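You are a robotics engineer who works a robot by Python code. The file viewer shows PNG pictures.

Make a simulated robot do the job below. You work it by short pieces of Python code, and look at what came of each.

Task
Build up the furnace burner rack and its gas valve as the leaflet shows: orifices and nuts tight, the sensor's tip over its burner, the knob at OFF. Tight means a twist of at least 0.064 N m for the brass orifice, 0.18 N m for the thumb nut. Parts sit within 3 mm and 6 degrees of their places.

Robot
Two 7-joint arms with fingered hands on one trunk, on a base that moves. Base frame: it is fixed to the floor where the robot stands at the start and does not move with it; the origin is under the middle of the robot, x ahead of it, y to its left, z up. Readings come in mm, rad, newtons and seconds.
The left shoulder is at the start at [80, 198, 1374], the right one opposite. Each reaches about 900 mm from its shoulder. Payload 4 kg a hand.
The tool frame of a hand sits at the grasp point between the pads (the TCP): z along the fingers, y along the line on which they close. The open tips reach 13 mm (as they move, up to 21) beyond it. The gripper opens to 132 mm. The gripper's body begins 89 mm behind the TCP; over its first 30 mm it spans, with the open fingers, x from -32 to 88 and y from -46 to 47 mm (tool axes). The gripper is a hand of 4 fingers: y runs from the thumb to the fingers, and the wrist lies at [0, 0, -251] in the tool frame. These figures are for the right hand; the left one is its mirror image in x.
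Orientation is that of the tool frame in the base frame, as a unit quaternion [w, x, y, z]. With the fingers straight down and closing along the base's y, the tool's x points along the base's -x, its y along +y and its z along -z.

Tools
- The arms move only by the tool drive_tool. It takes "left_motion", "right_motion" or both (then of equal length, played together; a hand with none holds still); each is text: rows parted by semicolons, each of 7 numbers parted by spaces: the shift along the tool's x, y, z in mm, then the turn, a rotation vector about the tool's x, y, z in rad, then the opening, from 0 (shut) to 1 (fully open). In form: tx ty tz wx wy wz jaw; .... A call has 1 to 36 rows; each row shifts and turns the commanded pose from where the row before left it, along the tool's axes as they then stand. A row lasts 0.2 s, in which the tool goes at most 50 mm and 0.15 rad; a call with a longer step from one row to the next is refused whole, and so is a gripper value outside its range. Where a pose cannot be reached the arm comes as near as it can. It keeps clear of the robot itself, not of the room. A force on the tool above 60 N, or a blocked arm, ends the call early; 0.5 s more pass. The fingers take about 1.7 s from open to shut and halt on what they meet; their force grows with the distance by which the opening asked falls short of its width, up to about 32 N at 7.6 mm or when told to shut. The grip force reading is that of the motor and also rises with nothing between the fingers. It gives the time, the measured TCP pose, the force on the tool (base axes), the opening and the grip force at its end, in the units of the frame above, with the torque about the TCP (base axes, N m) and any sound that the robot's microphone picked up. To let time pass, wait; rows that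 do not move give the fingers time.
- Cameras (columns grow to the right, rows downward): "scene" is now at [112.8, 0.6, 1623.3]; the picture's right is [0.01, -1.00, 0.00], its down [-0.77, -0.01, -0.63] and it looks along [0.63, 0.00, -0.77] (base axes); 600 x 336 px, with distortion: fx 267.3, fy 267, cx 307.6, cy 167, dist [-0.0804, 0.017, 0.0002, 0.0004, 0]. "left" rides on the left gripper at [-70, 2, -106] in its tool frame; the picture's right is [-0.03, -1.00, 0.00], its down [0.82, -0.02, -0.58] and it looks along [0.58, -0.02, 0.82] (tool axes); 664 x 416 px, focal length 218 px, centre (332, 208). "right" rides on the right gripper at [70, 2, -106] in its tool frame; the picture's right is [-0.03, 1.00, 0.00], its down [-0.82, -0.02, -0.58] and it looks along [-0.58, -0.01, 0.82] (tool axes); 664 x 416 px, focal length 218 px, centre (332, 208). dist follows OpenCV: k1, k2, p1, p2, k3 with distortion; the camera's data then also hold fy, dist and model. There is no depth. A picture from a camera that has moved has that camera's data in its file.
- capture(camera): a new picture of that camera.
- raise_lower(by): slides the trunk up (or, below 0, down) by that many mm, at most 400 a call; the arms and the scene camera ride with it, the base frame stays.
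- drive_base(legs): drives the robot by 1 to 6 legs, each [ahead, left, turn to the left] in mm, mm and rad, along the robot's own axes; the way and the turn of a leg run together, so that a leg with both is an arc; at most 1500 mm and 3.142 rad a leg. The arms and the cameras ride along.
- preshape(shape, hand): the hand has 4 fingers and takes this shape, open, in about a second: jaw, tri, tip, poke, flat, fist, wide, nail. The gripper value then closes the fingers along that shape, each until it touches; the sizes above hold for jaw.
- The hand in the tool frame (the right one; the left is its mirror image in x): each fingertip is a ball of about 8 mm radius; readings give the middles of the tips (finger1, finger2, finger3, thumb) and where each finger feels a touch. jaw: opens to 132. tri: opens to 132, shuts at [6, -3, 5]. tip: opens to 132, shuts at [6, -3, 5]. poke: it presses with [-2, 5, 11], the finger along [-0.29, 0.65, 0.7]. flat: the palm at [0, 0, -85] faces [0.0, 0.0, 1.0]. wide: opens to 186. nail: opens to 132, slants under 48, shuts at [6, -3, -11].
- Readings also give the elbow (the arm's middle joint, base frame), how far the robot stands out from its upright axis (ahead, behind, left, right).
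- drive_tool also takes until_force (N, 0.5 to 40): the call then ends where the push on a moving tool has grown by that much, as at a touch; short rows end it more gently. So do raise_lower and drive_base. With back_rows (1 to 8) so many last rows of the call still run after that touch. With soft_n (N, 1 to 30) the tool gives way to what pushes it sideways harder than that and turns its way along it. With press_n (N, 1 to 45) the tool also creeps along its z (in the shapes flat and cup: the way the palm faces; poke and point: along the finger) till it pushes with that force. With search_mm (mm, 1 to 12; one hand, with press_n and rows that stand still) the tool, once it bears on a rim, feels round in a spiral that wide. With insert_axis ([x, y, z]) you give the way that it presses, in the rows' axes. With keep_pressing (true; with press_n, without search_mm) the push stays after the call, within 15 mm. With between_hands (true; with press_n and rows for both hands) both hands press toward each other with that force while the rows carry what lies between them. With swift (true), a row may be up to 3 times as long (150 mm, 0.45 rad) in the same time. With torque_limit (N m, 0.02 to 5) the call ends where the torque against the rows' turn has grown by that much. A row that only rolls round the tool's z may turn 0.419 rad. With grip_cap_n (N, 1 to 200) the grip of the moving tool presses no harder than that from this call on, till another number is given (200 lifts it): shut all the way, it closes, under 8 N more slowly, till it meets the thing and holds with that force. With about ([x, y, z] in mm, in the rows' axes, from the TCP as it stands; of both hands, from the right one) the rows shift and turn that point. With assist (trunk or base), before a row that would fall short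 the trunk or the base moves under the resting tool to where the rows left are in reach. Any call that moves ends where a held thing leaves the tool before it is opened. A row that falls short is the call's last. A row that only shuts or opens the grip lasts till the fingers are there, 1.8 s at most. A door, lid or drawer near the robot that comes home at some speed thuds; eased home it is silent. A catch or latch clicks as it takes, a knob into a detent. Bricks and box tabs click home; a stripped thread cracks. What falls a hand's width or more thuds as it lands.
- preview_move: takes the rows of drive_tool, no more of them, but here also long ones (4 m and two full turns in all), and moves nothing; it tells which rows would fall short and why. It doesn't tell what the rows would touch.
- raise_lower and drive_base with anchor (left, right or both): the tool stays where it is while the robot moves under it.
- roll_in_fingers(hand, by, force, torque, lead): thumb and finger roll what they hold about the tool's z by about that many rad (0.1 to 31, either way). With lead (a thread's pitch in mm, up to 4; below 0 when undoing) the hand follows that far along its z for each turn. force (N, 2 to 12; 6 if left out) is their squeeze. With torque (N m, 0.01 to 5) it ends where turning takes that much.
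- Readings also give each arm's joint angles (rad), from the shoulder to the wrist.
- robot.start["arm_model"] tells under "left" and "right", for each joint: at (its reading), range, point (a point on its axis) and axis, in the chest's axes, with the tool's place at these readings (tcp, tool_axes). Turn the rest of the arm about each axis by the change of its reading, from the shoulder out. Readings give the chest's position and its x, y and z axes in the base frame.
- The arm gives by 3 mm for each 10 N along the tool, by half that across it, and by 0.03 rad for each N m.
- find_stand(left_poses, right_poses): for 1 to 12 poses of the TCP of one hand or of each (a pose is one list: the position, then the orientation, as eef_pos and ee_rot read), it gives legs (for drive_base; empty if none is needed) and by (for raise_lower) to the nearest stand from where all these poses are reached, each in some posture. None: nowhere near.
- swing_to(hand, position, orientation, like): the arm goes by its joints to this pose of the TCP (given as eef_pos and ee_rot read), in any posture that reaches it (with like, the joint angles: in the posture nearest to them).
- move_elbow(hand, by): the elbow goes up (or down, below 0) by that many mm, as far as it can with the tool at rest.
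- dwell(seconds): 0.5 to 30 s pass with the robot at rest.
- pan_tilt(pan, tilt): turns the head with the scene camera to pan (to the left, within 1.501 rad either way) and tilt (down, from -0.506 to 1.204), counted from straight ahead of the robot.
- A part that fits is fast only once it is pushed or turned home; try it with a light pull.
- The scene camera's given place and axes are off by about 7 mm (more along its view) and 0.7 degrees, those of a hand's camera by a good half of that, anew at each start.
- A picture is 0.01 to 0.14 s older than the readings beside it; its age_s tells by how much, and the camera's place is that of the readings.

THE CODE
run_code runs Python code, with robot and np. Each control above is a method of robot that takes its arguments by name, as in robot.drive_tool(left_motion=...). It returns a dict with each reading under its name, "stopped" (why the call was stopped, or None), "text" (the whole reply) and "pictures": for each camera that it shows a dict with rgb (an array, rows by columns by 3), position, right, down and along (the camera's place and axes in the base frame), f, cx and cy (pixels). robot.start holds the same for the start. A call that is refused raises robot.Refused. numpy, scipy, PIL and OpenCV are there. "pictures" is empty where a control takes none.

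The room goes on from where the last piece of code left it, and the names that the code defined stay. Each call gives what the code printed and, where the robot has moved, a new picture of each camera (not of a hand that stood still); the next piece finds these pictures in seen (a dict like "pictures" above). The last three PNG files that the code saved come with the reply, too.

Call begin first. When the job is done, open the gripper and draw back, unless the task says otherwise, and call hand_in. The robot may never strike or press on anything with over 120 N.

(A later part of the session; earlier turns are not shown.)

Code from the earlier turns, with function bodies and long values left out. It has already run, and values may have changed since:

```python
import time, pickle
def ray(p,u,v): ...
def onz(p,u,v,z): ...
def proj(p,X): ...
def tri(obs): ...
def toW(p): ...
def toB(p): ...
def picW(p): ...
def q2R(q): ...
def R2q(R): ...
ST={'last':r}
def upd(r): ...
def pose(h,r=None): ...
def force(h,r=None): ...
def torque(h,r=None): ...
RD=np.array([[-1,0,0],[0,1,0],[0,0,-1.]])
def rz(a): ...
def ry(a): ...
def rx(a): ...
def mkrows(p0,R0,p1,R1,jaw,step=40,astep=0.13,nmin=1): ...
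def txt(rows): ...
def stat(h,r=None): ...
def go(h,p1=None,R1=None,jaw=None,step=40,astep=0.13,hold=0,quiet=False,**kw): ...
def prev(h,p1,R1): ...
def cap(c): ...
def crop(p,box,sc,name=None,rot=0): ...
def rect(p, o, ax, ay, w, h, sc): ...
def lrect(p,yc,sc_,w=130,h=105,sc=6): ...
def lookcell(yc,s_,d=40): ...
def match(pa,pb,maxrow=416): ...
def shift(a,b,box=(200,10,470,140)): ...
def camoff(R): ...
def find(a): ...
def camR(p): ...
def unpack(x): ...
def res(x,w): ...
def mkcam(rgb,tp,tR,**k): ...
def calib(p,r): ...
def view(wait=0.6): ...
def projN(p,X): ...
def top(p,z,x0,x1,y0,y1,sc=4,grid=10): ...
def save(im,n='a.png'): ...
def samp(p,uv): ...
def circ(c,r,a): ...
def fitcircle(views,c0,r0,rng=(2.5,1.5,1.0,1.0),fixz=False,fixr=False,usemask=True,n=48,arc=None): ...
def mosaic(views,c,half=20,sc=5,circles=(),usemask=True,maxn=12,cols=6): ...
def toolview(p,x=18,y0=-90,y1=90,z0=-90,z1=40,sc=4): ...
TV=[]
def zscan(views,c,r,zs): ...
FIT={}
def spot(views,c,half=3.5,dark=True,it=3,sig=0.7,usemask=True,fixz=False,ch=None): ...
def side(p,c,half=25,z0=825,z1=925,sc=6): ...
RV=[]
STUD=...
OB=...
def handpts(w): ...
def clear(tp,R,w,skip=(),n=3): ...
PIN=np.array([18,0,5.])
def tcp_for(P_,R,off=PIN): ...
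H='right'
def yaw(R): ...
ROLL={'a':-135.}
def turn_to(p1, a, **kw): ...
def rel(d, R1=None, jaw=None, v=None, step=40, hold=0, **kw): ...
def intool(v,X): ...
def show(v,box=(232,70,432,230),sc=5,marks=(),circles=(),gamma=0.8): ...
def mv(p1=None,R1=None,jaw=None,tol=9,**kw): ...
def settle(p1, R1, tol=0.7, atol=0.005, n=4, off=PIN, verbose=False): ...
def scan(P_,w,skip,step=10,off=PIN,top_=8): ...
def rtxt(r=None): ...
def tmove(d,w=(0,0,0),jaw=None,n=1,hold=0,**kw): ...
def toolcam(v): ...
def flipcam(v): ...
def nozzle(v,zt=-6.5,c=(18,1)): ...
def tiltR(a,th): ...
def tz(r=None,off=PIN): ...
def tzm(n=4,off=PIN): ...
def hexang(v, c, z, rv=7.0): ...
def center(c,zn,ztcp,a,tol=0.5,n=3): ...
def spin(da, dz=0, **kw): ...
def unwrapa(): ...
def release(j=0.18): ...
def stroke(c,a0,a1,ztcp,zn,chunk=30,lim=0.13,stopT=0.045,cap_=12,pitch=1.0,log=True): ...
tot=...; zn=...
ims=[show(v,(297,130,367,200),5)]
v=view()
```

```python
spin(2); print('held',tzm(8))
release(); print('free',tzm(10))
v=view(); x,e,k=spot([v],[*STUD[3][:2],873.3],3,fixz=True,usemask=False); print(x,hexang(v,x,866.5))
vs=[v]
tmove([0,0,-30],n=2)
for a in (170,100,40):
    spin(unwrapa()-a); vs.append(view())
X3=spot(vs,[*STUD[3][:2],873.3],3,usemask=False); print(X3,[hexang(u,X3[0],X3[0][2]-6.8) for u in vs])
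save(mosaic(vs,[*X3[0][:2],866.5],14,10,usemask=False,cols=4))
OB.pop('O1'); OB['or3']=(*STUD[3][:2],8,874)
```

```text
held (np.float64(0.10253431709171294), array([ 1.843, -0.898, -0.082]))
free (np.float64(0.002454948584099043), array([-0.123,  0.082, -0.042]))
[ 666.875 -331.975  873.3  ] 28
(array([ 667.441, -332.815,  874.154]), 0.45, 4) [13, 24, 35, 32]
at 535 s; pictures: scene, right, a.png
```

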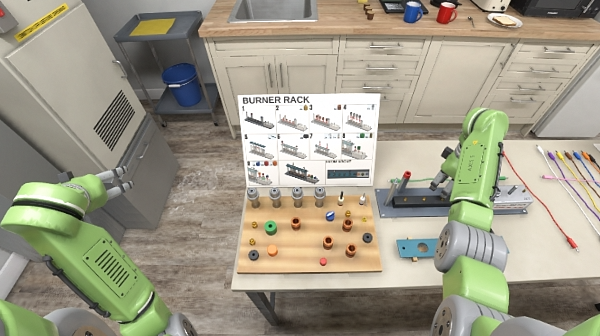

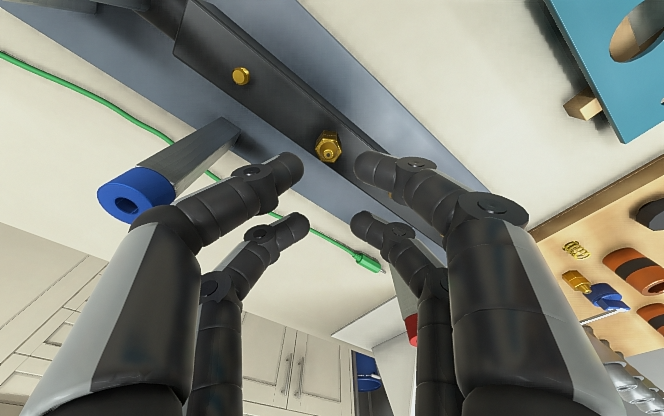

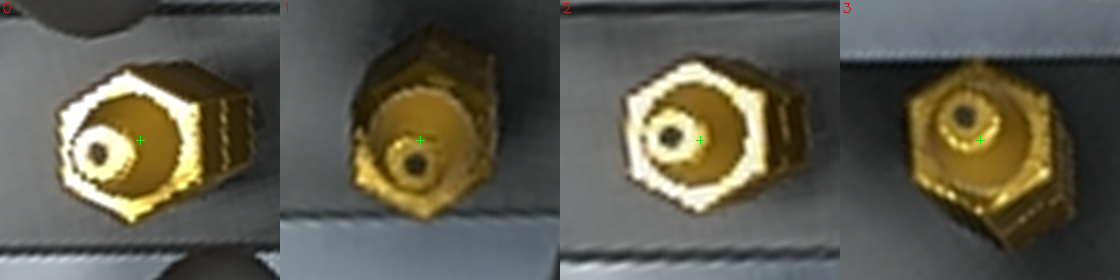

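```python
mv([650,-300,1000])
FAR=np.array([-18,0,5.])
for k in (1,4,2):
  for off_ in (PIN,FAR):
    print(k,off_[0],[(a,c[0]) for a in range(-180,180,5 if k!=2 else 15) for c in [clear(tcp_for([*STUD[k][:2],864],rz(a)@RD,off_),rz(a)@RD,22,n=1)[0]] if c[0]>1])
for n in('O2','O3','O4'): print(n,'far',scan([*FIT[n][:2],846.5],21,(n,),5,FAR),'\n   near',scan([*FIT[n][:2],846.5],21,(n,),5,PIN))
```

```text
1 18.0 [(-155, 2.6), (-150, 5.9), (-145, 9.5), (-140, 10.8), (-135, 7.9), (-130, 4.7)]
1 -18.0 [(25, 2.6), (30, 5.9), (35, 9.5), (40, 13.3), (45, 12.8), (50, 9.4), (55, 5.9), (60, 2.3)]
4 18.0 [(145, 3.0), (150, 5.8), (155, 3.6)]
4 -18.0 [(-35, 3.0), (-30, 5.8), (-25, 3.6)]
2 18.0 [(-180, 12.4), (-165, 14.2), (-150, 6.7), (-105, 5.7), (-90, 13.7), (-75, 6.4), (-30, 5.6), (-15, 4.4), (15, 2.8), (30, 14.5), (45, 22.8), (60, 22.8), (75, 14.4), (90, 2.7), (120, 4.4), (135, 10.3), (150, 10.3), (165, 14.7)]
2 -18.0 [(-165, 2.8), (-150, 14.5), (-135, 22.8), (-120, 22.8), (-105, 2.0), (-90, 2.7), (-60, 4.4), (-45, 10.3), (-30, 10.3), (-15, 14.7), (0, 12.4), (15, 14.2), (30, 6.7), (75, 5.7), (90, 13.7), (105, 6.4), (150, 5.6), (165, 4.4)]
O2 far [(-115, (3.2, 'N1')), (-120, (2.7, 'O3')), (-110, (1.5, 'N1')), (-105, (0.0, 'N1')), (-50, (-0.1, 'N1')), (-165, (-0.4, 'O3')), (-125, (-0.5, 'O3')), (125, (-1.1, 'N1'))] 
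   near [(65, (3.2, 'N1')), (60, (2.7, 'O3')), (70, (1.5, 'N1')), (75, (0.0, 'N1')), (130, (-0.1, 'N1')), (15, (-0.4, 'O3')), (55, (-0.5, 'O3')), (125, (-1.1, 'N1'))]
O3 far [(-65, (6.3, 'O2')), (-155, (5.3, 'coil')), (-70, (4.6, 'B4')), (-150, (4.4, 'B4')), (-160, (2.9, 'coil')), (-60, (2.9, 'O2')), (-95, (2.9, 'B4')), (-75, (2.8, 'B4'))] 
   near [(115, (6.3, 'O2')), (25, (5.3, 'coil')), (110, (4.6, 'B4')), (30, (4.4, 'B4')), (20, (2.9, 'coil')), (120, (2.9, 'O2')), (85, (2.9, 'B4')), (105, (2.8, 'B4'))]
O4 far [(-145, (-6.9, 'sent1')), (-75, (-7.5, 'ignt')), (-140, (-7.5, 'ign')), (-80, (-7.6, 'S4')), (100, (-8.7, 'spring')), (-150, (-9.5, 'sent2')), (-20, (-9.6, 'S4')), (105, (-9.7, 'spring'))] 
   near [(35, (-6.9, 'sent1')), (105, (-7.5, 'ignt')), (40, (-7.5, 'ign')), (100, (-7.6, 'S4')), (-80, (-8.7, 'spring')), (30, (-9.5, 'sent2')), (160, (-9.6, 'S4')), (-75, (-9.7, 'spring'))]
at 536 s; pictures: scene, right
```

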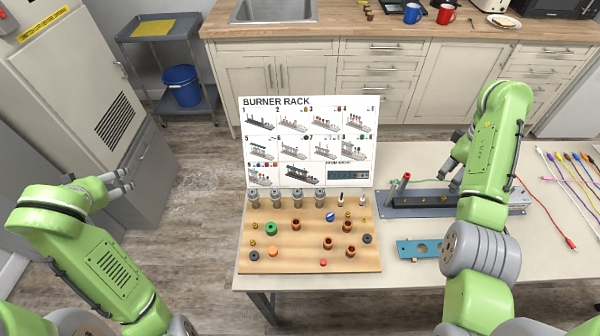

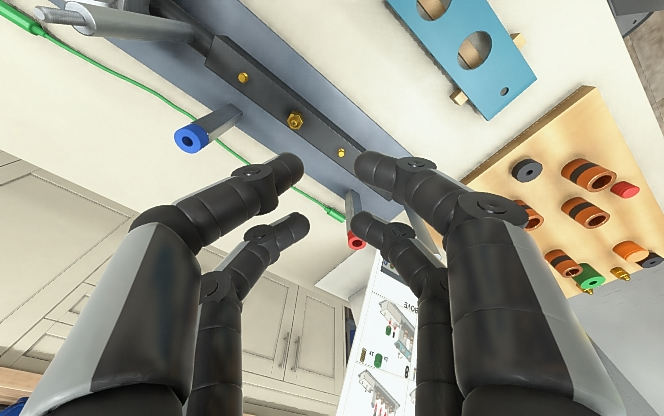

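```python
def setor(name,c,zb):
    OB[name]=(c[0],c[1],8,zb+16); OB[name+'t']=(c[0],c[1],3.5,zb+23)
OB.pop('or3'); setor('or3',STUD[3],851)
for n in('O2','O3','O4'): setor(n,FIT[n],834.3)
for k in range(6): OB['sent%d'%k]=(662-9.6*k,-76-0.4*k,3,896)
for w in (20,22):
    print(w,[(a,c) for a in range(-70,-10,5) for c in [clear(tcp_for([*STUD[4][:2],864.5],rz(a)@RD,FAR),rz(a)@RD,w,n=1)[0]]])
res_=[]
for off_,ths in ((PIN,(-15,-25,-35,-45)),(FAR,(15,25,35,45,55))):
    for th in ths:
        for a in range(-180,180,5):
            R=tiltR(a,th); c=clear(tcp_for([*FIT['O4'][:2],846.5],R,off_),R,21,('O4','O4t'),2); res_.append((c[0][0],off_[0],th,a,c))
for r_ in sorted(res_,key=lambda x:-x[0])[:12]: print(r_)
for n in('O2','O3'):
    res_=[]
    for off_,ths in ((FAR,(0,15,25,35)),):
        for th in ths:
            for a in range(-180,180,5):
                R=tiltR(a,th); c=clear(tcp_for([*FIT[n][:2],846.5],R,off_),R,21,(n,n+'t'),2); res_.append((c[0][0],off_[0],th,a,c))
    print(n,[r_ for r_ in sorted(res_,key=lambda x:-x[0]) if r_[2]==0][:3],sorted(res_,key=lambda x:-x[0])[:2])
```

```text
20 [(-70, (-6.2, 'blueS')), (-65, (-2.3, 'blueS')), (-60, (1.4, 'blueS')), (-55, (2.1, 'or3')), (-50, (2.9, 'or3')), (-45, (3.7, 'or3t')), (-40, (5.3, 'or3t')), (-35, (7.7, 'or3t')), (-30, (6.8, 'PRt')), (-25, (3.6, 'PRt')), (-20, (-0.1, 'PR')), (-15, (-3.8, 'PR'))]
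22 [(-70, (-6.2, 'blueS')), (-65, (-2.3, 'blueS')), (-60, (1.4, 'blueS')), (-55, (1.6, 'or3')), (-50, (2.2, 'or3')), (-45, (3.0, 'or3t')), (-40, (4.5, 'or3t')), (-35, (6.9, 'or3t')), (-30, (6.8, 'PRt')), (-25, (3.6, 'PRt')), (-20, (-0.2, 'PR')), (-15, (-4.0, 'PR'))]
(-1.1, np.float64(-18.0), 45, 60, [(-1.1, 'S4'), (-1.0, 'ign')])
(-1.8, np.float64(-18.0), 45, 145, [(-1.8, 'knob'), (-1.5, 'ignt')])
(-2.4, np.float64(-18.0), 45, 55, [(-2.4, 'S4'), (-1.9, 'B1t')])
(-2.8, np.float64(-18.0), 55, 20, [(-2.8, 'sent1'), (-2.3, 'sent2')])
(-3.0, np.float64(-18.0), 35, 60, [(-3.0, 'S4'), (-2.4, 'ignt')])
(-3.1, np.float64(-18.0), 25, 65, [(-3.1, 'ignt'), (-2.1, 'S4')])
(-3.4, np.float64(-18.0), 45, 150, [(-3.4, 'knob'), (-0.3, 'ignt')])
(-3.6, np.float64(-18.0), 55, -70, [(-3.6, 'ignt'), (-1.6, 'sent0')])
(-3.7, np.float64(-18.0), 45, 140, [(-3.7, 'S4'), (-2.4, 'ignt')])
(-3.8, np.float64(-18.0), 55, 25, [(-3.8, 'knob'), (-3.6, 'B1')])
(-4.0, np.float64(-18.0), 45, 50, [(-4.0, 'B1t'), (-3.5, 'S4')])
(-4.2, np.float64(-18.0), 55, 175, [(-4.2, 'sent5'), (-3.6, 'knob')])
O2 [(4.9, np.float64(-18.0), 0, -120, [(4.9, 'N1'), (6.3, 'O3t')]), (3.2, np.float64(-18.0), 0, -115, [(3.2, 'N1'), (9.9, 'O3')]), (2.9, np.float64(-18.0), 0, -125, [(2.9, 'O3t'), (3.7, 'O3')])] [(10.2, np.float64(-18.0), 35, -155, [(10.2, 'O3t'), (11.2, 'orange')]), (10.1, np.float64(-18.0), 35, -20, [(10.1, 'N1'), (12.2, 'coil')])]
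O3 [(7.1, np.float64(-18.0), 0, -65, [(7.1, 'B4'), (10.0, 'O2')]), (6.5, np.float64(-18.0), 0, -60, [(6.5, 'O2t'), (6.7, 'O2')]), (5.3, np.float64(-18.0), 0, -155, [(5.3, 'coil'), (7.8, 'B4')])] [(8.9, np.float64(-18.0), 25, -130, [(8.9, 'B4'), (9.7, 'coil')]), (7.4, np.float64(-18.0), 25, -125, [(7.4, 'B4'), (11.3, 'O2t')])]
at 536 s; pictures: none, as the robot has not moved
```

```python
OFF={'o':FAR}
def tz(r=None,off=None):
    off=OFF['o']*1e-3 if off is None else off
    r=r or ST['last']; p,R=pose(H,r); F=R.T@force(H,r); T=R.T@torque(H,r)
    return -(T-np.cross(off,F))[2],F
def tzm(n=4):
    L=[tz(upd(robot.dwell(seconds=0.5))) for i in range(n)]
    return round(float(np.mean([l[0] for l in L])),3),np.mean([l[1] for l in L],0).round(1)
def spin(da,dz=0,**kw):
    n=max(1,int(np.ceil(abs(np.radians(da))/kw.pop('rate',0.13))))
    r=tmove([0,0,dz],[0,0,np.radians(da)],n=n,about=[float(OFF['o'][0]),0,0],**kw)
    y=yaw(pose(H)[1]); ROLL['a']=y+360*round((ROLL['a']-da-y)/360); return r
def findnoz(c,zn,half=3.5):
    return lambda v: spot([v],[c[0],c[1],zn],half,fixz=True,usemask=False)[0]
def findcirc(c,r_,rng=(3,2,1.2,1),**kw):
    return lambda v: fitcircle([v],c,r_,rng=rng,fixz=True,fixr=True,usemask=False,**kw)[0][:3]
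def servo(find,ztcp,txy=None,tol=0.6,n=4,maxd=4,verbose=False):
    txy=OFF['o'][:2] if txy is None else np.array(txy)
    for i in range(n+1):
        v=view(0.5); x=find(v); t=intool(v,x); e=t[:2]-txy; ez=v['tp'][2]-ztcp
        if verbose: print('  servo',x.round(1),e.round(1),round(ez,1))
        if np.hypot(*e)>maxd: raise RuntimeError('target off by %s'%e)
        if (np.hypot(*e)<tol and abs(ez)<1) or i==n: return v,x,t
        tmove([e[0]*0.9,e[1]*0.9,ez])
def goover(P_,a,z=1000,jaw=None,off=None):
    off=OFF['o'] if off is None else off
    p0,R0=pose(H); unwrapa()
    if p0[2]<z-12: mv([p0[0],p0[1],z],R0)
    R=rz(a)@RD; t=tcp_for([P_[0],P_[1],0],R,off); t[2]=z
    turn_to(t,a,jaw=jaw,hold=3 if jaw is not None else 0); return R
def descend(P_,a,ztcp,off=None,step=20,tol=1.0,**kw):
    off=OFF['o'] if off is None else off
    R=rz(a)@RD; t=tcp_for([P_[0],P_[1],0],R,off); t[2]=ztcp
    v=view(0.5); r=rel(t-v['tp'],R,v=v,step=step,**kw)
    if r['stopped']: stat(H); raise RuntimeError('stopped')
    return settle(t,R,tol=tol,atol=0.007,n=3,off=np.array(off))
def pbox(v,X,h=45):
    u,w=proj(v,X); u=int(np.clip(u,h,664-h)); w=int(np.clip(w,h,416-h)); return (u-h,w-h,u+h,w+h)
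n='O3'; a=-60
R=goover(FIT[n],a,jaw=0.16)
v=descend(FIT[n],a,940,step=40); x=findnoz(FIT[n],857)(v); print(x,FIT[n]); ims=[show(v,pbox(v,x),5,marks=[FIT[n]])]
print([clear(tcp_for([*FIT[n][:2],z],R,FAR),R,21,(n,n+'t'),2) for z in (920,900,880,860,846.5)])
save(np.hstack(ims))
```

```text
[582.84 246.36 857.  ] [583.765 245.41  856.468]
[[(34.0, 'B4t'), (43.1, 'B4')], [(24.9, 'B4t'), (31.7, 'B4')], [(17.2, 'B4t'), (21.2, 'coil')], [(13.1, 'coil'), (13.8, 'B4t')], [(6.5, 'O2t'), (6.7, 'O2')]]
at 545 s; pictures: scene, right, a.png
```

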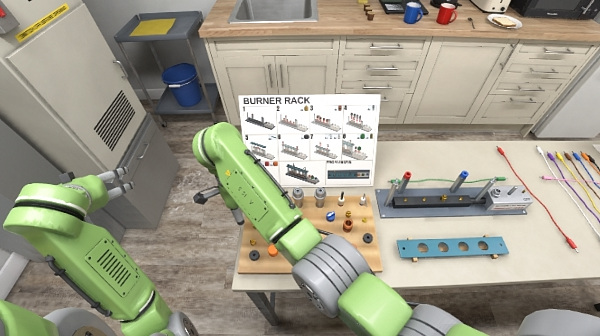

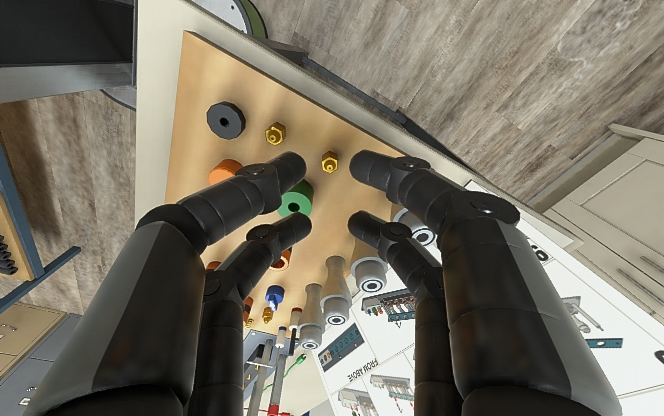

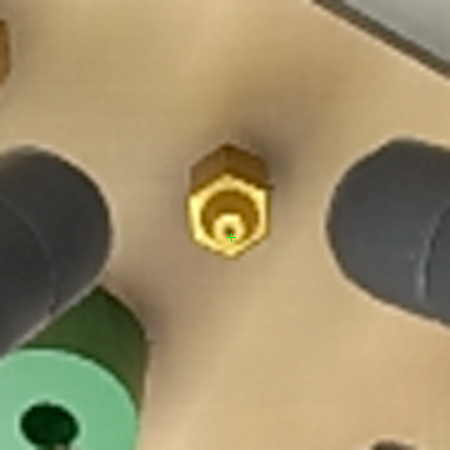

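```python
def pinch(P_,a,find,ztcp,zmid,cap_=12,lift=25,box=45,hold=7):
    v=descend(P_,a,zmid); x=find(v); ims=[show(v,pbox(v,x,box),4,marks=[x])]
    if np.linalg.norm(x[:2]-np.array(P_[:2]))>3: save(ims[0]); raise RuntimeError('moved %s'%x)
    v,x,t=servo(find,zmid,tol=0.8,n=2)
    r=tmove([0,0,v['tp'][2]-ztcp],n=int(np.ceil((zmid-ztcp)/6)),until_force=4)
    if r['stopped']: stat(H); rtxt(); raise RuntimeError('touched')
    v,x,t=servo(find,ztcp,verbose=True); print('touch',ST['last'].get('right_touch')); ims.append(show(v,pbox(v,x,box),4,marks=[x]))
    tmove([0,0,0],jaw=0,hold=hold,grip_cap_n=cap_); v=view(); ims.append(show(v,pbox(v,x,box),4)); zg=v['tp'][2]
    print('grip',ST['last']['right_gripper_force'],ST['last'].get('right_touch'),v['tp'])
    tmove([0,0,-lift],n=max(1,int(lift/6))); v=view(); ims.append(show(v,pbox(v,v['tp']+v['tR']@t,box),4)); print(ST['last'].get('right_touch'),ST['last']['right_gripper_force'])
    save(np.hstack(ims)); return v,t,zg
v,t,zg=pinch(FIT['O3'],-60,findnoz(FIT['O3'],857),852,880)
nz=nozzle(v,zg-857,(-18,0)); print(t,zg,nz)
```

```text
servo [582.7 245.5 857. ] [0.5 0. ] 0.3
touch None
grip 11.9 [None, [-19.9, 7.0, 5.0], [-18.0, -6.2, 5.2], None] [573.937 260.626 852.182]
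[None, [-18.4, 6.9, 4.8], [-17.4, -6.8, 5.4], None] 12.2
[-17.517   0.017  -4.646] 852.1821875024227 [-17.85   -0.4    -4.818]
at 557 s; pictures: scene, right, a.png
```

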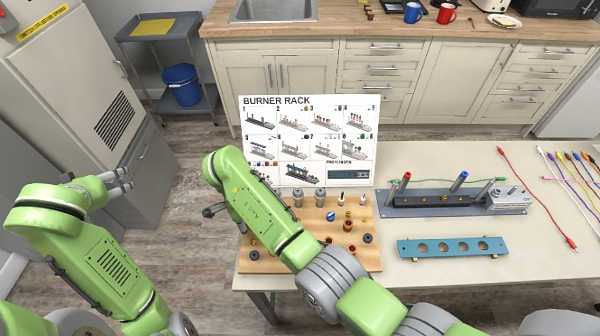

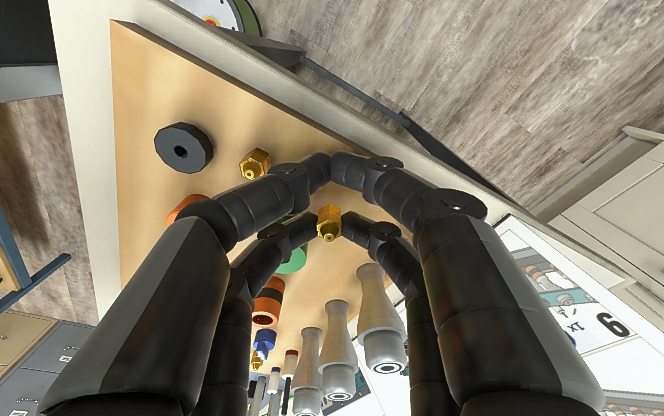

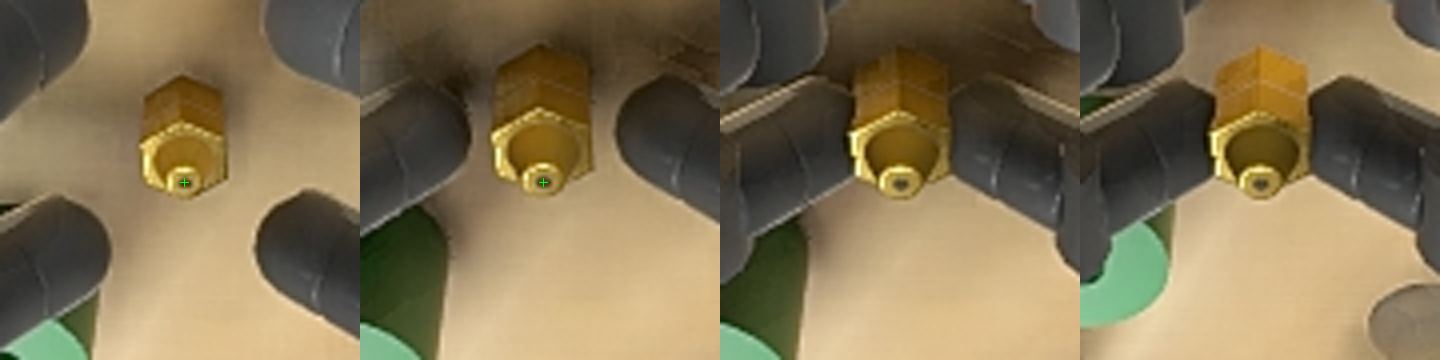

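```python
OB.pop('O3');OB.pop('O3t')
def place_or(k,a,nz):
    off=np.array([nz[0],nz[1],nz[2]+22.7])
    R=goover(STUD[k],a,off=off)
    print([clear(tcp_for([*STUD[k][:2],z],R,off),R,14,n=1) for z in (960,940,920,900,880,860,852)])
    v=descend(STUD[k],a,985,off=off)
    v=descend(STUD[k],a,930,off=off,step=10,until_force=4)
    v=descend(STUD[k],a,858+off[2]+14,off=off,step=10,until_force=4)
    x,e,_=fitcircle([v],STUD[k],3,fixz=True,fixr=True,usemask=False); print(x,e,intool(v,x[:3]),off,nozzle(v,nz[2],nz[:2]))
    save(show(v,pbox(v,x[:3],40),8,circles=[[*STUD[k],3]])); return v,off
v,off=place_or(4,-38,nz)
```

```text
[[(30.0, 'PRt')], [(22.8, 'PRt')], [(18.8, 'PRt')], [(14.9, 'PR')], [(13.5, 'PR')], [(12.6, 'PRt')], [(8.6, 'or3t')]]
[ 667.468 -392.063  858.       3.   ] 0.24 [-17.596  -1.175  32.089] [-17.85   -0.4    17.882] [-17.7    -0.3    -4.818]
at 574 s; pictures: scene, right, a.png
```

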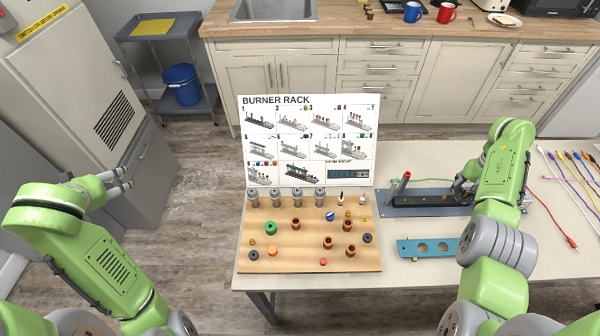

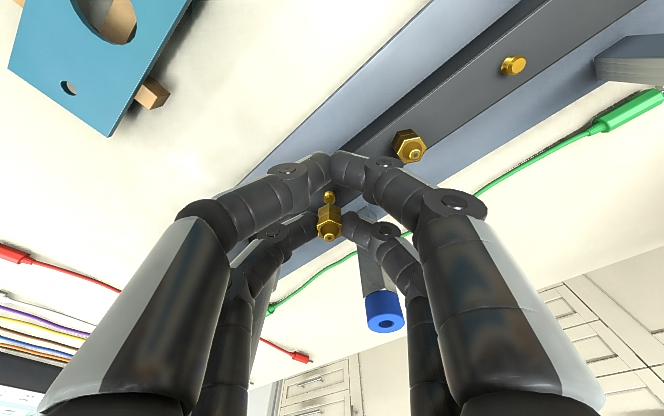

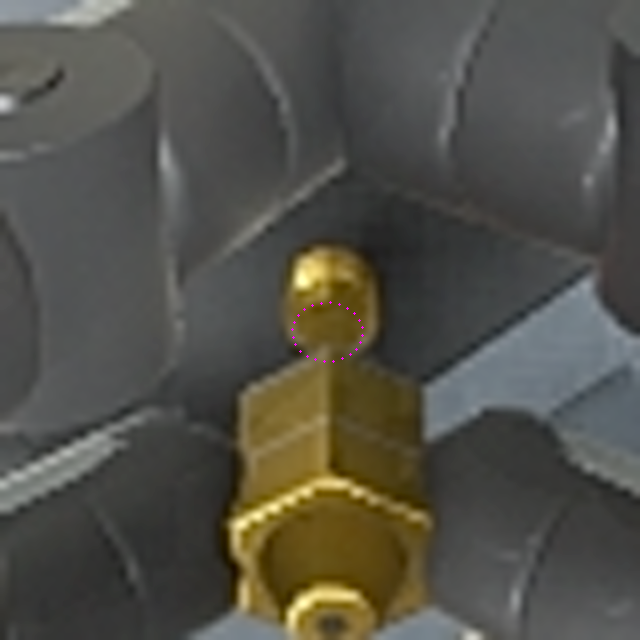

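```python
def seat_or(k,off,v):
    v,x,t=servo(findcirc(STUD[k],3,rng=(2,1.2,1)),858+off[2]+14,txy=off[:2],tol=0.5,verbose=True)
    r=tmove([0,0,24],n=16,until_force=2.5); stat(H)
    r=tmove([0,0,0],hold=6,press_n=2)
    v=view(); print('bottom',v['tp']+v['tR']@off,nozzle(v,off[2]-22.7,off[:2]),ST['last']['right_mean force'],ST['last'].get('right_touch'))
    save(show(v,pbox(v,v['tp']+v['tR']@off,50),7)); return v
v=seat_or(4,off,v)
```

```text
servo [ 668.  -392.6  858. ] [-0.5 -0.9] 0.2
  servo [ 668.  -393.1  858. ] [ 1.2 -0.2] 0.4
  servo [ 667.3 -390.8  858. ] [0.6 1.1] -0.3
  servo [ 667.5 -390.6  858. ] [0.4 1.2] -0.6
  servo [ 666.4 -392.4  858. ] [-0.8 -2. ] 0.3
right t 582.2 p [ 654.  -377.4  875.2] z [-0.001 -0.003 -1.   ] y [ 0.62   0.784 -0.003] F [0.5 0.2 0.9] T [-0.05 -0.01 -0.03] w 0.2 g 12.1 stop stopped in row 13 (right hand): the force on the tool changed by as much as was asked; the commanded pose now lies on the row's line, as far along as the tool got
bottom [ 667.792 -388.862  856.755] [-18.075  -0.175  -4.818] [-0.05, 0.65, 2.55] [None, [-18.5, 7.0, 5.0], [-18.2, -6.7, 4.9], None]
at 584 s; pictures: scene, right, a.png
```

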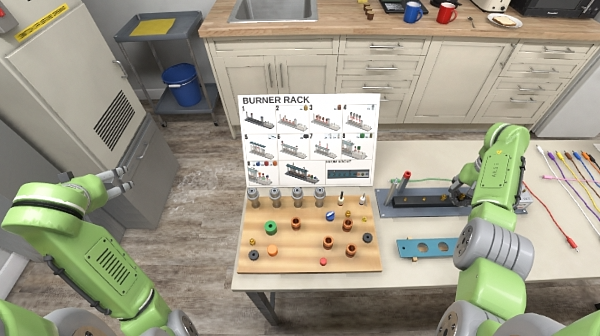

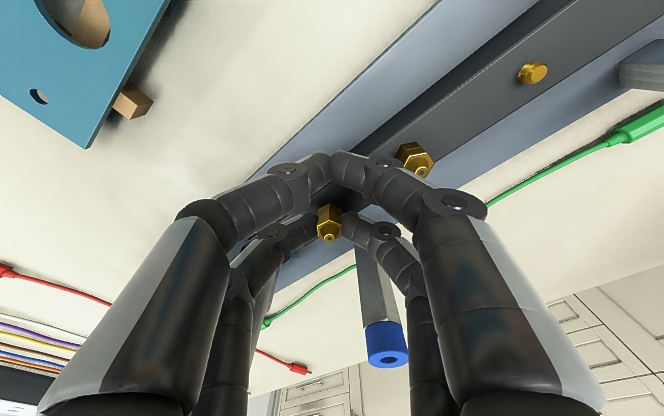

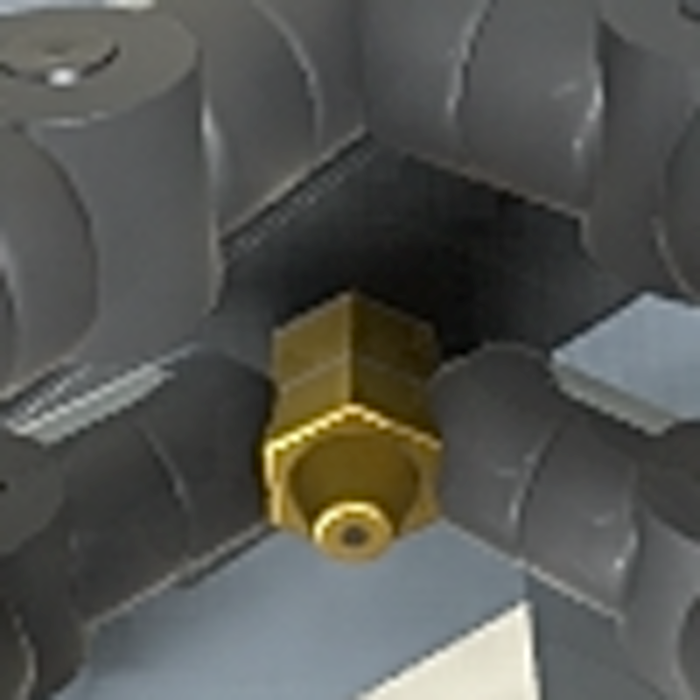

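```python
tmove([0,0,-5],n=2)
def seat_or(k,off,a,ztop=858,dz=3):
    R=rz(a)@RD; tg=tcp_for([*STUD[k][:2],ztop+dz],R,off)
    v=view(); rel(tg-v['tp'],v=v,step=6)
    v=settle(tg,R,tol=0.6,off=off,verbose=True,n=5)
    r=tmove([0,0,13],n=13,until_force=2.5); stat(H)
    r=tmove([0,0,0],hold=6,press_n=2)
    v=view(); print('bottom',v['tp']+v['tR']@off,nozzle(v,off[2]-22.7,off[:2]),ST['last']['right_mean force'],ST['last'].get('right_touch'))
    save(show(v,pbox(v,v['tp']+v['tR']@off,50),7)); return v
STUD[4]=np.array([668.0,-392.3,858])
v=seat_or(4,off,-38)
```

```text
settle [-0.4 -1.9 -2.1] [ 3.3 -0.4  6.1]
  settle [0.3 1.4 0.5] [ 4.1 -2.2 -2.8]
  settle [-0.5  0.1  0.6] [-5.4 -4.2 -2.7]
  settle [ 1.6 -0.6 -0.4] [-5.7  3.3 -3.3]
  settle [-0.9  0.3 -1.1] [1.7 3.4 5.2]
  settle [-1.1 -0.1  1.5] [ 1.7  2.  -2.9]
right t 594.0 p [ 654.6 -380.4  870.9] z [ 0.001 -0.002 -1.   ] y [ 0.613  0.79  -0.001] F [-0.1 -0.2 -0.1] T [-0.01  0.02 -0.02] w 0.2 g 11.8 stop stopped in row 7 (right hand): the force on the tool changed by as much as was asked; the commanded pose now lies on the row's line, as far along as the tool got
bottom [ 668.731 -392.258  852.465] [-18.45   -0.675  -4.818] [2.25, -0.83, 2.52] [None, [-19.0, 5.5, 4.7], [-17.4, -8.5, 5.6], None]
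at 596 s; pictures: scene, right, a.png
```

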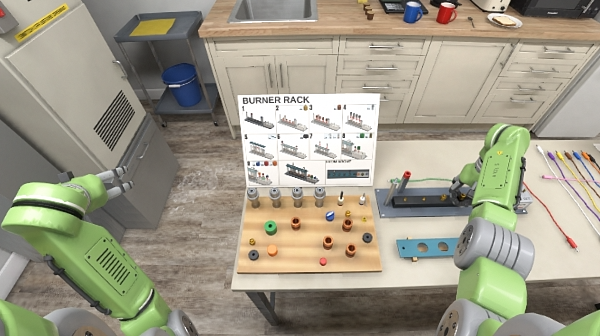

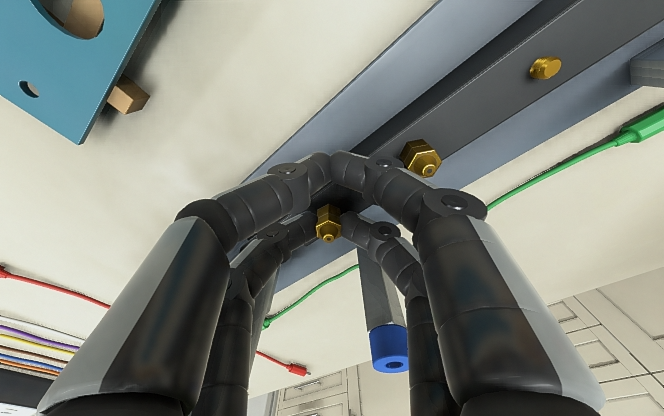

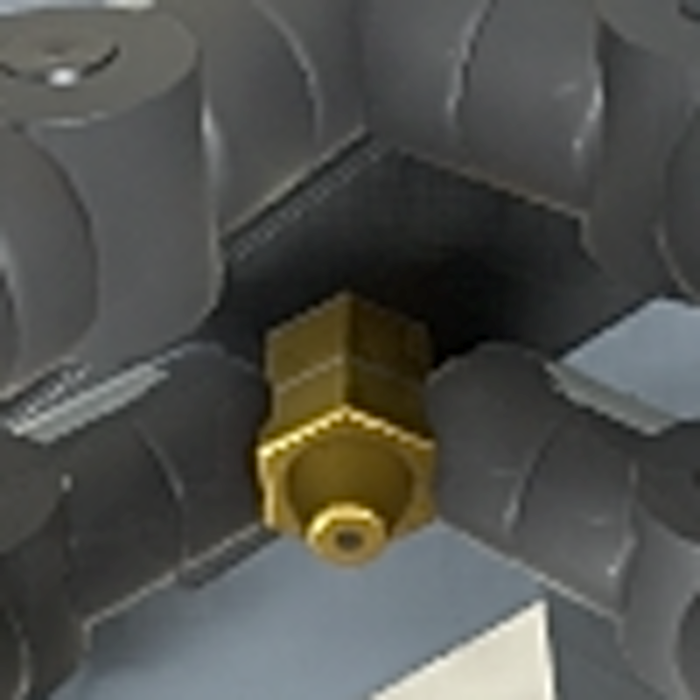

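```python
def touches(r=None):
    t=(r or ST['last']).get('right_touch'); return t
def short_strokes(c,a0,a1,N,zn0,tot,pitch=0.75,stopT=0.06,cap_=12,jo=0.16,every=2):
    for i in range(N):
        zn=zn0-pitch*tot/360
        release(jo); t1=touches()
        r=spin(unwrapa()-a0,until_force=6) if False else spin(unwrapa()-a0)
        t2=touches(r); F2=force(H,r)
        msg=''
        if i%every==0:
            v,x,t=servo(findnoz(c,zn,3),zn-4.6,tol=0.7,n=2); msg='t %s hex %d'%(t.round(1),hexang(v,x,zn-6.8))
        tmove([0,0,0],jaw=0,hold=4,grip_cap_n=cap_); g=ST['last']['right_gripper_force']
        aa=unwrapa(); r=spin(aa-a1,0,torque_limit=0.16,rate=0.11); T,F=tzm(2); tot+=aa-unwrapa()
        print('%d tot %.0f a %.0f..%.0f T %.3f F %s g %.0f'%(i,tot,aa,unwrapa(),T,F,g),msg,r['stopped'] or '','OPEN-TOUCH %s %s'%(t1,t2) if (t1 or t2) else '',[k for k,q in enumerate(touches() or []) if q],r.get('sound',''))
        if T>stopT:
            T,F=tzm(5); print('   again',T,F)
            if T>stopT: return tot,True
        if r['stopped'] or np.linalg.norm(F)>10: return tot,None
    return tot,False
ROLL['a']=-38
r=spin(17,0.05,torque_limit=0.15); print(unwrapa(),tzm(2),touches())
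tot4,done=short_strokes(STUD[4],-28,-56,4,875.8,17,every=1)
v=view(); save(show(v,pbox(v,[*STUD[4][:2],866],50),7))
```

```text
-54.58962473689067 (-0.003, array([-3.9, -1.2, -2.9])) [None, [-18.2, 5.5, 4.8], [-18.4, -7.8, 5.7], None]
0 tot 45 a -28..-56 T -0.014 F [-1.3 -2.5 -0.8] g 12 t [-18.1   0.3  -5. ] hex 36   [1, 2] 
1 tot 73 a -28..-56 T 0.007 F [-1.3 -2.   1.2] g 12 t [-17.7   0.2  -5.4] hex 18   [1, 2] 
2 tot 100 a -28..-56 T -0.004 F [2.  1.6 0.6] g 12 t [-17.9  -0.6  -5.7] hex 47   [1, 2] 
3 tot 128 a -28..-56 T 0.054 F [-0.8 -0.8  2.5] g 12 t [-18.1  -0.2  -4. ] hex 25   [1, 2]
at 632 s; pictures: scene, right, a.png
```

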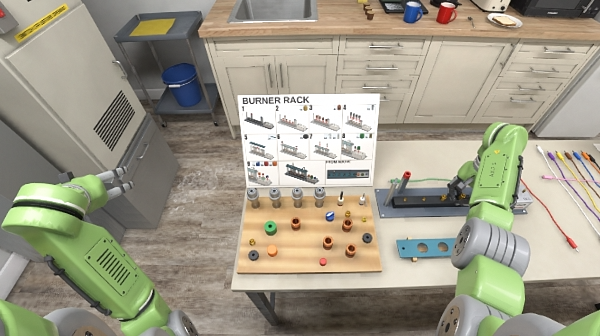

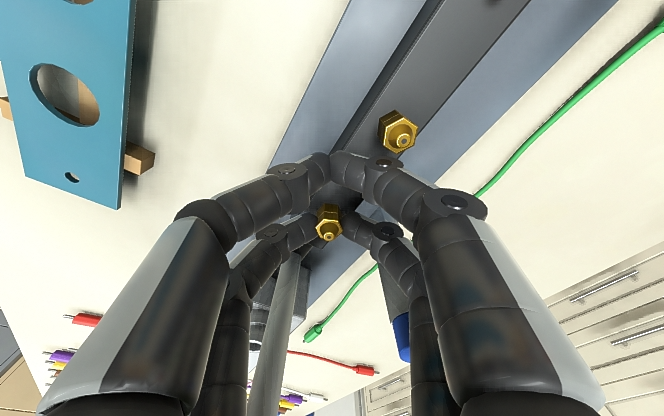

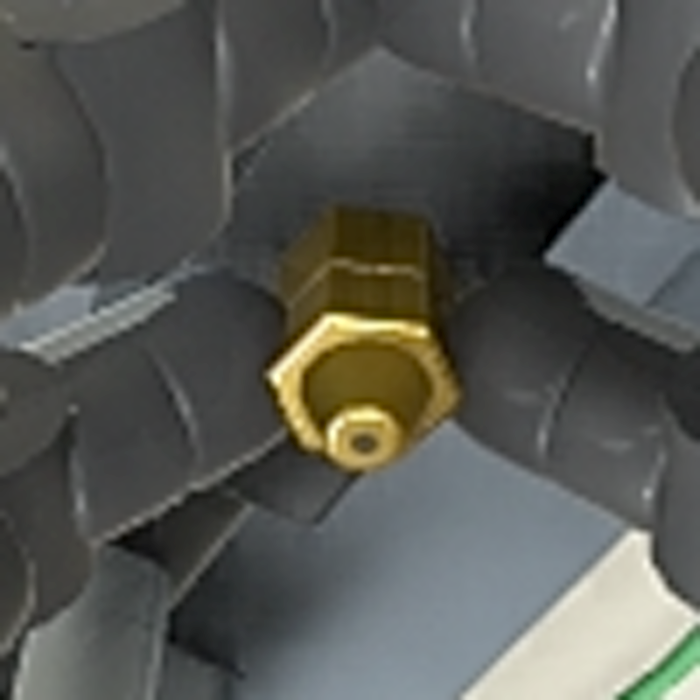

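```python
t0=time.time()
tot4,done=short_strokes(STUD[4],-28,-56,20,875.8,tot4,every=2,stopT=0.065)
print(done,time.time()-t0)
v=view(); save(show(v,pbox(v,[*STUD[4][:2],866],50),7))
```

```text
0 tot 155 a -28..-56 T -0.000 F [ 2.2 -2.2  1.8] g 12 t [-18.2   0.3  -4.3] hex 54   [1, 2] 
1 tot 184 a -28..-56 T 0.013 F [-3.7  0.7  0.3] g 12    [1, 2] 
2 tot 211 a -28..-55 T 0.001 F [-0.  -0.3  0.4] g 12 t [-17.6   0.2  -4.1] hex 6   [1, 2] 
3 tot 238 a -29..-56 T 0.015 F [-1.6 -1.6  0.1] g 12    [1, 2] 
4 tot 265 a -28..-56 T 0.005 F [ 0.1 -0.3  0.3] g 11 t [-17.7  -0.4  -4.6] hex 29   [1, 2] 
5 tot 293 a -28..-56 T -0.007 F [ 0.8 -1.2  0.3] g 12    [1, 2] 
6 tot 321 a -28..-56 T 0.017 F [-2.4 -0.9  0.5] g 12 t [-17.5  -0.4  -4.2] hex 32   [1, 2] 
7 tot 348 a -28..-56 T 0.013 F [-0.6  0.4  1.1] g 12    [1, 2] 
8 tot 375 a -28..-56 T 0.017 F [-1.   0.2  2.5] g 12 t [-18.   -0.2  -4. ] hex 36   [1, 2] 
9 tot 403 a -28..-56 T 0.018 F [-1.3  1.5  0.4] g 12    [1, 2] 
10 tot 431 a -28..-56 T 0.010 F [-1.7  0.8  0.3] g 12 t [-17.8  -0.1  -4. ] hex 46   [1, 2] 
11 tot 458 a -28..-56 T 0.001 F [1.7 0.5 2.8] g 12    [1, 2] 
12 tot 486 a -28..-56 T 0.008 F [-0.  -0.4  1.6] g 12 t [-18.   -0.2  -4.6] hex 48   [1, 2] 
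13 tot 515 a -28..-56 T -0.018 F [ 1.8  1.  -0.1] g 12    [1, 2] 
14 tot 543 a -28..-56 T 0.006 F [-0.9 -2.   1.7] g 12 t [-17.6   0.6  -3.7] hex 50   [1, 2] 
15 tot 570 a -28..-56 T 0.004 F [-3.   0.6  0.1] g 12    [1, 2] 
16 tot 598 a -28..-56 T 0.041 F [ 0.1 -1.2  2.5] g 12 t [-17.8  -0.1  -4. ] hex 48   [1, 2] 
17 tot 626 a -28..-56 T 0.010 F [0.8 0.  0.3] g 12    [1, 2] 
18 tot 654 a -28..-56 T 0.013 F [0.5 2.1 0.4] g 12 t [-18.   -0.   -4.7] hex 47   [1, 2] 
19 tot 682 a -28..-56 T -0.000 F [ 2.7 -2.2  0.3] g 12    [1, 2] 
False 214.80183506011963
at 781 s; pictures: scene, a.png
```

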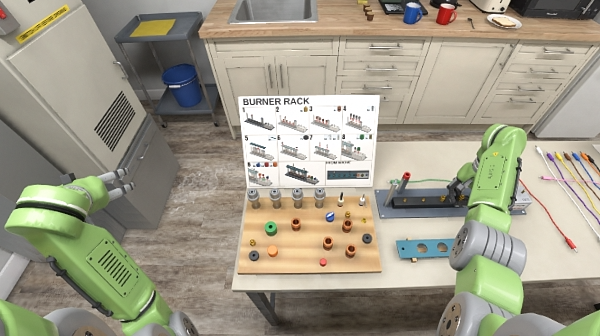

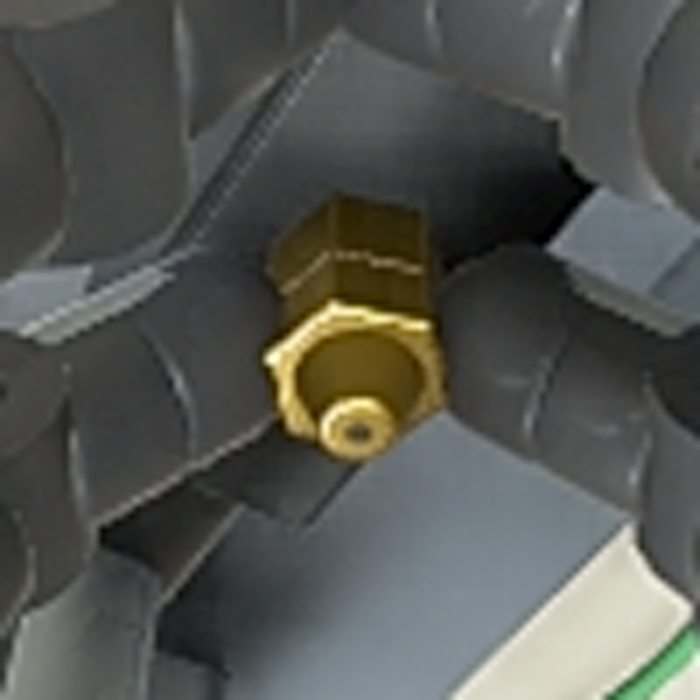

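```python
tot4,done=short_strokes(STUD[4],-28,-56,22,875.8,tot4,every=3,stopT=0.065)
print(done)
v=view(); save(show(v,pbox(v,[*STUD[4][:2],866],50),7)); print(findnoz(STUD[4],873.7)(v))
```

```text
0 tot 710 a -28..-56 T 0.018 F [0.5 0.7 0.4] g 12 t [-18.2  -0.3  -4.2] hex 47   [1, 2] 
1 tot 737 a -28..-56 T 0.004 F [ 1.7 -0.2  0.5] g 12    [1, 2] 
2 tot 765 a -28..-56 T 0.036 F [ 1.5 -0.1  1. ] g 12    [1, 2] 
3 tot 793 a -28..-56 T 0.003 F [ 0.7 -0.7  2.5] g 13 t [-18.2   0.   -4.6] hex 32   [1, 2] 
4 tot 821 a -28..-56 T 0.002 F [ 1.  -0.4  2.2] g 12    [1, 2] 
5 tot 848 a -28..-56 T 0.017 F [ 0.3 -0.1  2. ] g 12    [1, 2] 
6 tot 876 a -28..-56 T 0.000 F [-1.5  2.5  0.6] g 12 t [-16.6  -0.5  -4.5] hex 48   [1, 2] 
7 tot 904 a -28..-56 T -0.004 F [1.1 0.8 1.6] g 12    [1, 2] 
8 tot 932 a -28..-56 T -0.004 F [-0.1 -0.9  0.8] g 12    [1, 2] 
9 tot 960 a -28..-56 T 0.016 F [-0.4 -2.8 -0.1] g 12 t [-18.1   0.6  -4.8] hex 29   [1, 2] 
10 tot 988 a -28..-56 T -0.003 F [0.  0.7 3.1] g 12    [1, 2] 
11 tot 1016 a -28..-56 T -0.015 F [1.7 0.9 1. ] g 12    [1, 2] 
12 tot 1043 a -28..-55 T 0.009 F [-0.8  1.2  1.8] g 12 t [-18.   -0.4  -5.4] hex 50   [1, 2] 
13 tot 1071 a -28..-56 T 0.010 F [-1.6 -0.3  1.1] g 12    [1, 2] 
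14 tot 1099 a -28..-56 T 0.140 F [0.7 1.1 2.8] g 12    [1, 2] 
   again 0.134 [1.3 0.9 2.7]
True
[ 668.2  -390.85  873.7 ]
at 894 s; pictures: scene, a.png
```

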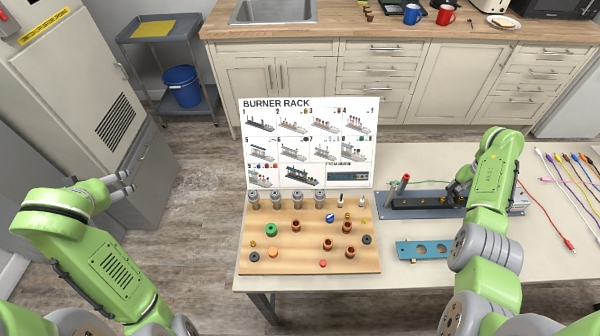

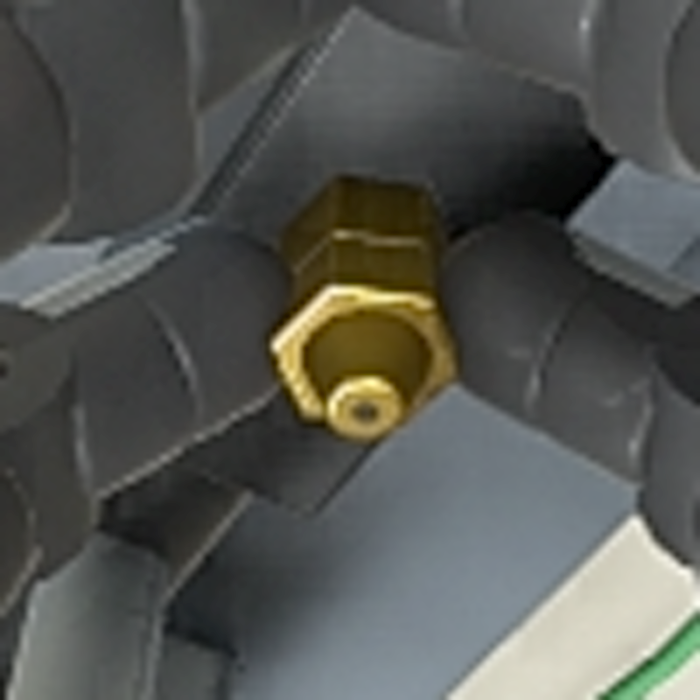

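```python
KNOWN=set(ST['last'].keys())|{'right_touch','left_touch','right_mean force','left_mean force',"right joints allow a turn about the tool's z of"}
def upd(r):
    if 'right_eef_pos' in r: ST['last']=r
    ex={k:v for k,v in r.items() if k not in KNOWN and 'joints allow' not in k}
    if ex: print('  >>',r.get('time_s'),ex)
    return r
print(sorted(KNOWN)); print(tzm(4))
release(0.16); print(tzm(6)); spin(unwrapa()+40)
tmove([0,0,-60],n=6); p0,R=pose(H); mv([p0[0],p0[1],1000],R)
setor('or4',STUD[4],851)
n='O2'; a=-120
R=goover(FIT[n],a,jaw=0.16); print(ST['last']['right_joint angles'])
v=descend(FIT[n],a,940,step=40); x=findnoz(FIT[n],857)(v); print(x,FIT[n]); ims=[show(v,pbox(v,x),5,marks=[FIT[n]])]
print(scan([*FIT[n][:2],847],21,(n,n+'t'),5,FAR))
print([clear(tcp_for([*FIT[n][:2],z],R,FAR),R,21,(n,n+'t'),2) for z in (920,900,880,860,847)])
save(np.hstack(ims))
```

```text
['chest axes', 'chest position', 'head pan, tilt', 'left_ee_rot', 'left_eef_pos', 'left_elbow', 'left_fingertips', 'left_force', 'left_ft_torque', 'left_grip_width', 'left_gripper_force', 'left_joint angles', 'left_mean force', 'left_shape', 'left_touch', 'pictures', "right joints allow a turn about the tool's z of", 'right_ee_rot', 'right_eef_pos', 'right_elbow', 'right_fingertips', 'right_force', 'right_ft_torque', 'right_grip_width', 'right_gripper_force', 'right_joint angles', 'right_mean force', 'right_shape', 'right_touch', 'robot x, y, heading', 'stands out', 'stopped', 'text', 'time_s', 'trunk travel left (down, up)']
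(0.141, array([1.7, 0.8, 2.5]))
(0.008, array([-0.1, -0.1, -0.2]))
  >> 908.0 {'right hand out of reach, approached as far as the arm can': 'row 16 (row 16: joint 6, 7 at its end (1 is at the shoulder); short by 5.0 mm and 0.017 rad)'}
right t 908.0 p [ 544.9  216.6 1002. ] z [ 0.  0. -1.] y [ 0.914 -0.406  0.   ] F [-0.6  0.2  0.1] T [-0.    0.01  0.03] w 20.7 g 0.2 stop None
Traceback (most recent call last):
  File "code67", line 13, in <module>
    R=goover(FIT[n],a,jaw=0.16); print(ST['last']['right_joint angles'])
  File "code59", line 31, in goover
    turn_to(t,a,jaw=jaw,hold=3 if jaw is not None else 0); return R
    ~~~~~~~^^^^^^^^^^^^^^^^^^^^^^^^^^^^^^^^^^^^^^^^^^^^^^
  File "code38", line 16, in turn_to
    r=mv(p0+(np.array(p1,float)-p0)*i/n,rz(a0+(a-a0)*i/n)@RD,**kw); ROLL['a']=a0+(a-a0)*i/n
  File "code41", line 6, in mv
    if e>tol or r['stopped']: stat(H); raise RuntimeError('short by %.1f %s'%(e,r['stopped']))
                                       ^^^^^^^^^^^^^^^^^^^^^^^^^^^^^^^^^^^^^^^^^^^^^^^^^^^^^^^
RuntimeError: short by 44.6 None
at 908 s; pictures: scene, right
```

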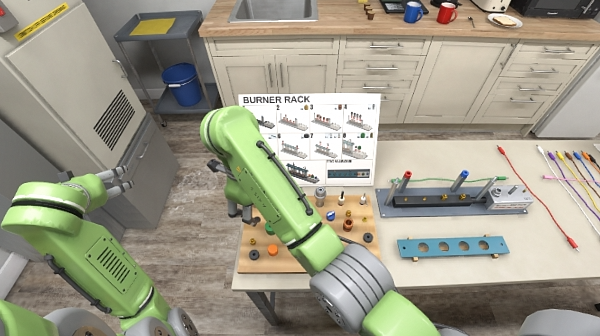

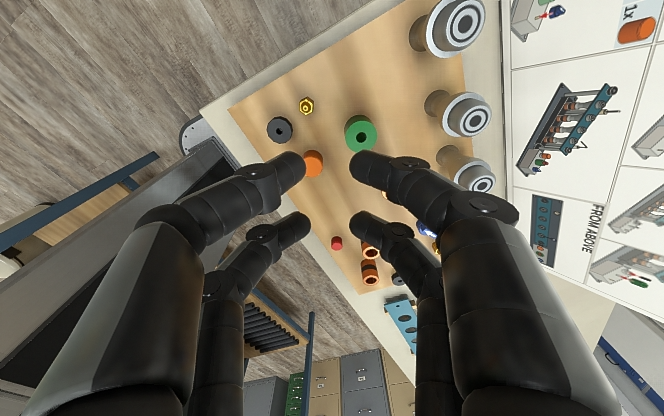

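```python
OFF['o']=PIN
n='O2'; a=56
unwrapa(); print(ROLL)
R=goover(FIT[n],a,jaw=0.16); print(ST['last']['right_joint angles'])
v=descend(FIT[n],a,940,step=40); x=findnoz(FIT[n],857)(v); print(x,FIT[n]); ims=[show(v,pbox(v,x),5,marks=[FIT[n]])]
print([clear(tcp_for([*FIT[n][:2],z],R,PIN),R,21,(n,n+'t'),2) for z in (920,900,880,860,847)])
if np.linalg.norm(x[:2]-FIT[n][:2])<2.5:
    v,t,zg=pinch(FIT[n],a,findnoz(FIT[n],857),852,880)
    nz=nozzle(v,zg-857,(18,0)); print(t,zg,nz)
```

```text
{'a': np.float64(-113.96279095686201)}
[-0.805, 0.236, 1.396, 0.241, 2.251, 2.382, 0.497]
[530.981 246.134 857.   ] [531.031 245.309 857.213]
[[(57.2, 'coil'), (63.1, 'B4t')], [(40.3, 'coil'), (45.3, 'N1')], [(26.6, 'coil'), (26.7, 'N1')], [(11.0, 'N1'), (14.6, 'coil')], [(6.4, 'N1'), (8.0, 'coil')]]
  servo [530.9 245.9 857. ] [0.6 0.6] 0.8
  servo [530.4 245.5 857. ] [ 0.8 -0.2] -1.5
  servo [531.5 246.1 857. ] [-0.3  0.3] 0.9
touch None
grip 12.4 [[18.0, 7.9, 4.7], None, None, [18.8, -7.4, 5.0]] [541.584 260.662 852.884]
[[17.5, 7.2, 4.7], None, None, [19.0, -7.5, 5.4]] 12.2
[17.731  0.273 -4.004] 852.8844970940467 [17.65  -0.025 -4.116]
at 932 s; pictures: scene, right, a.png
```

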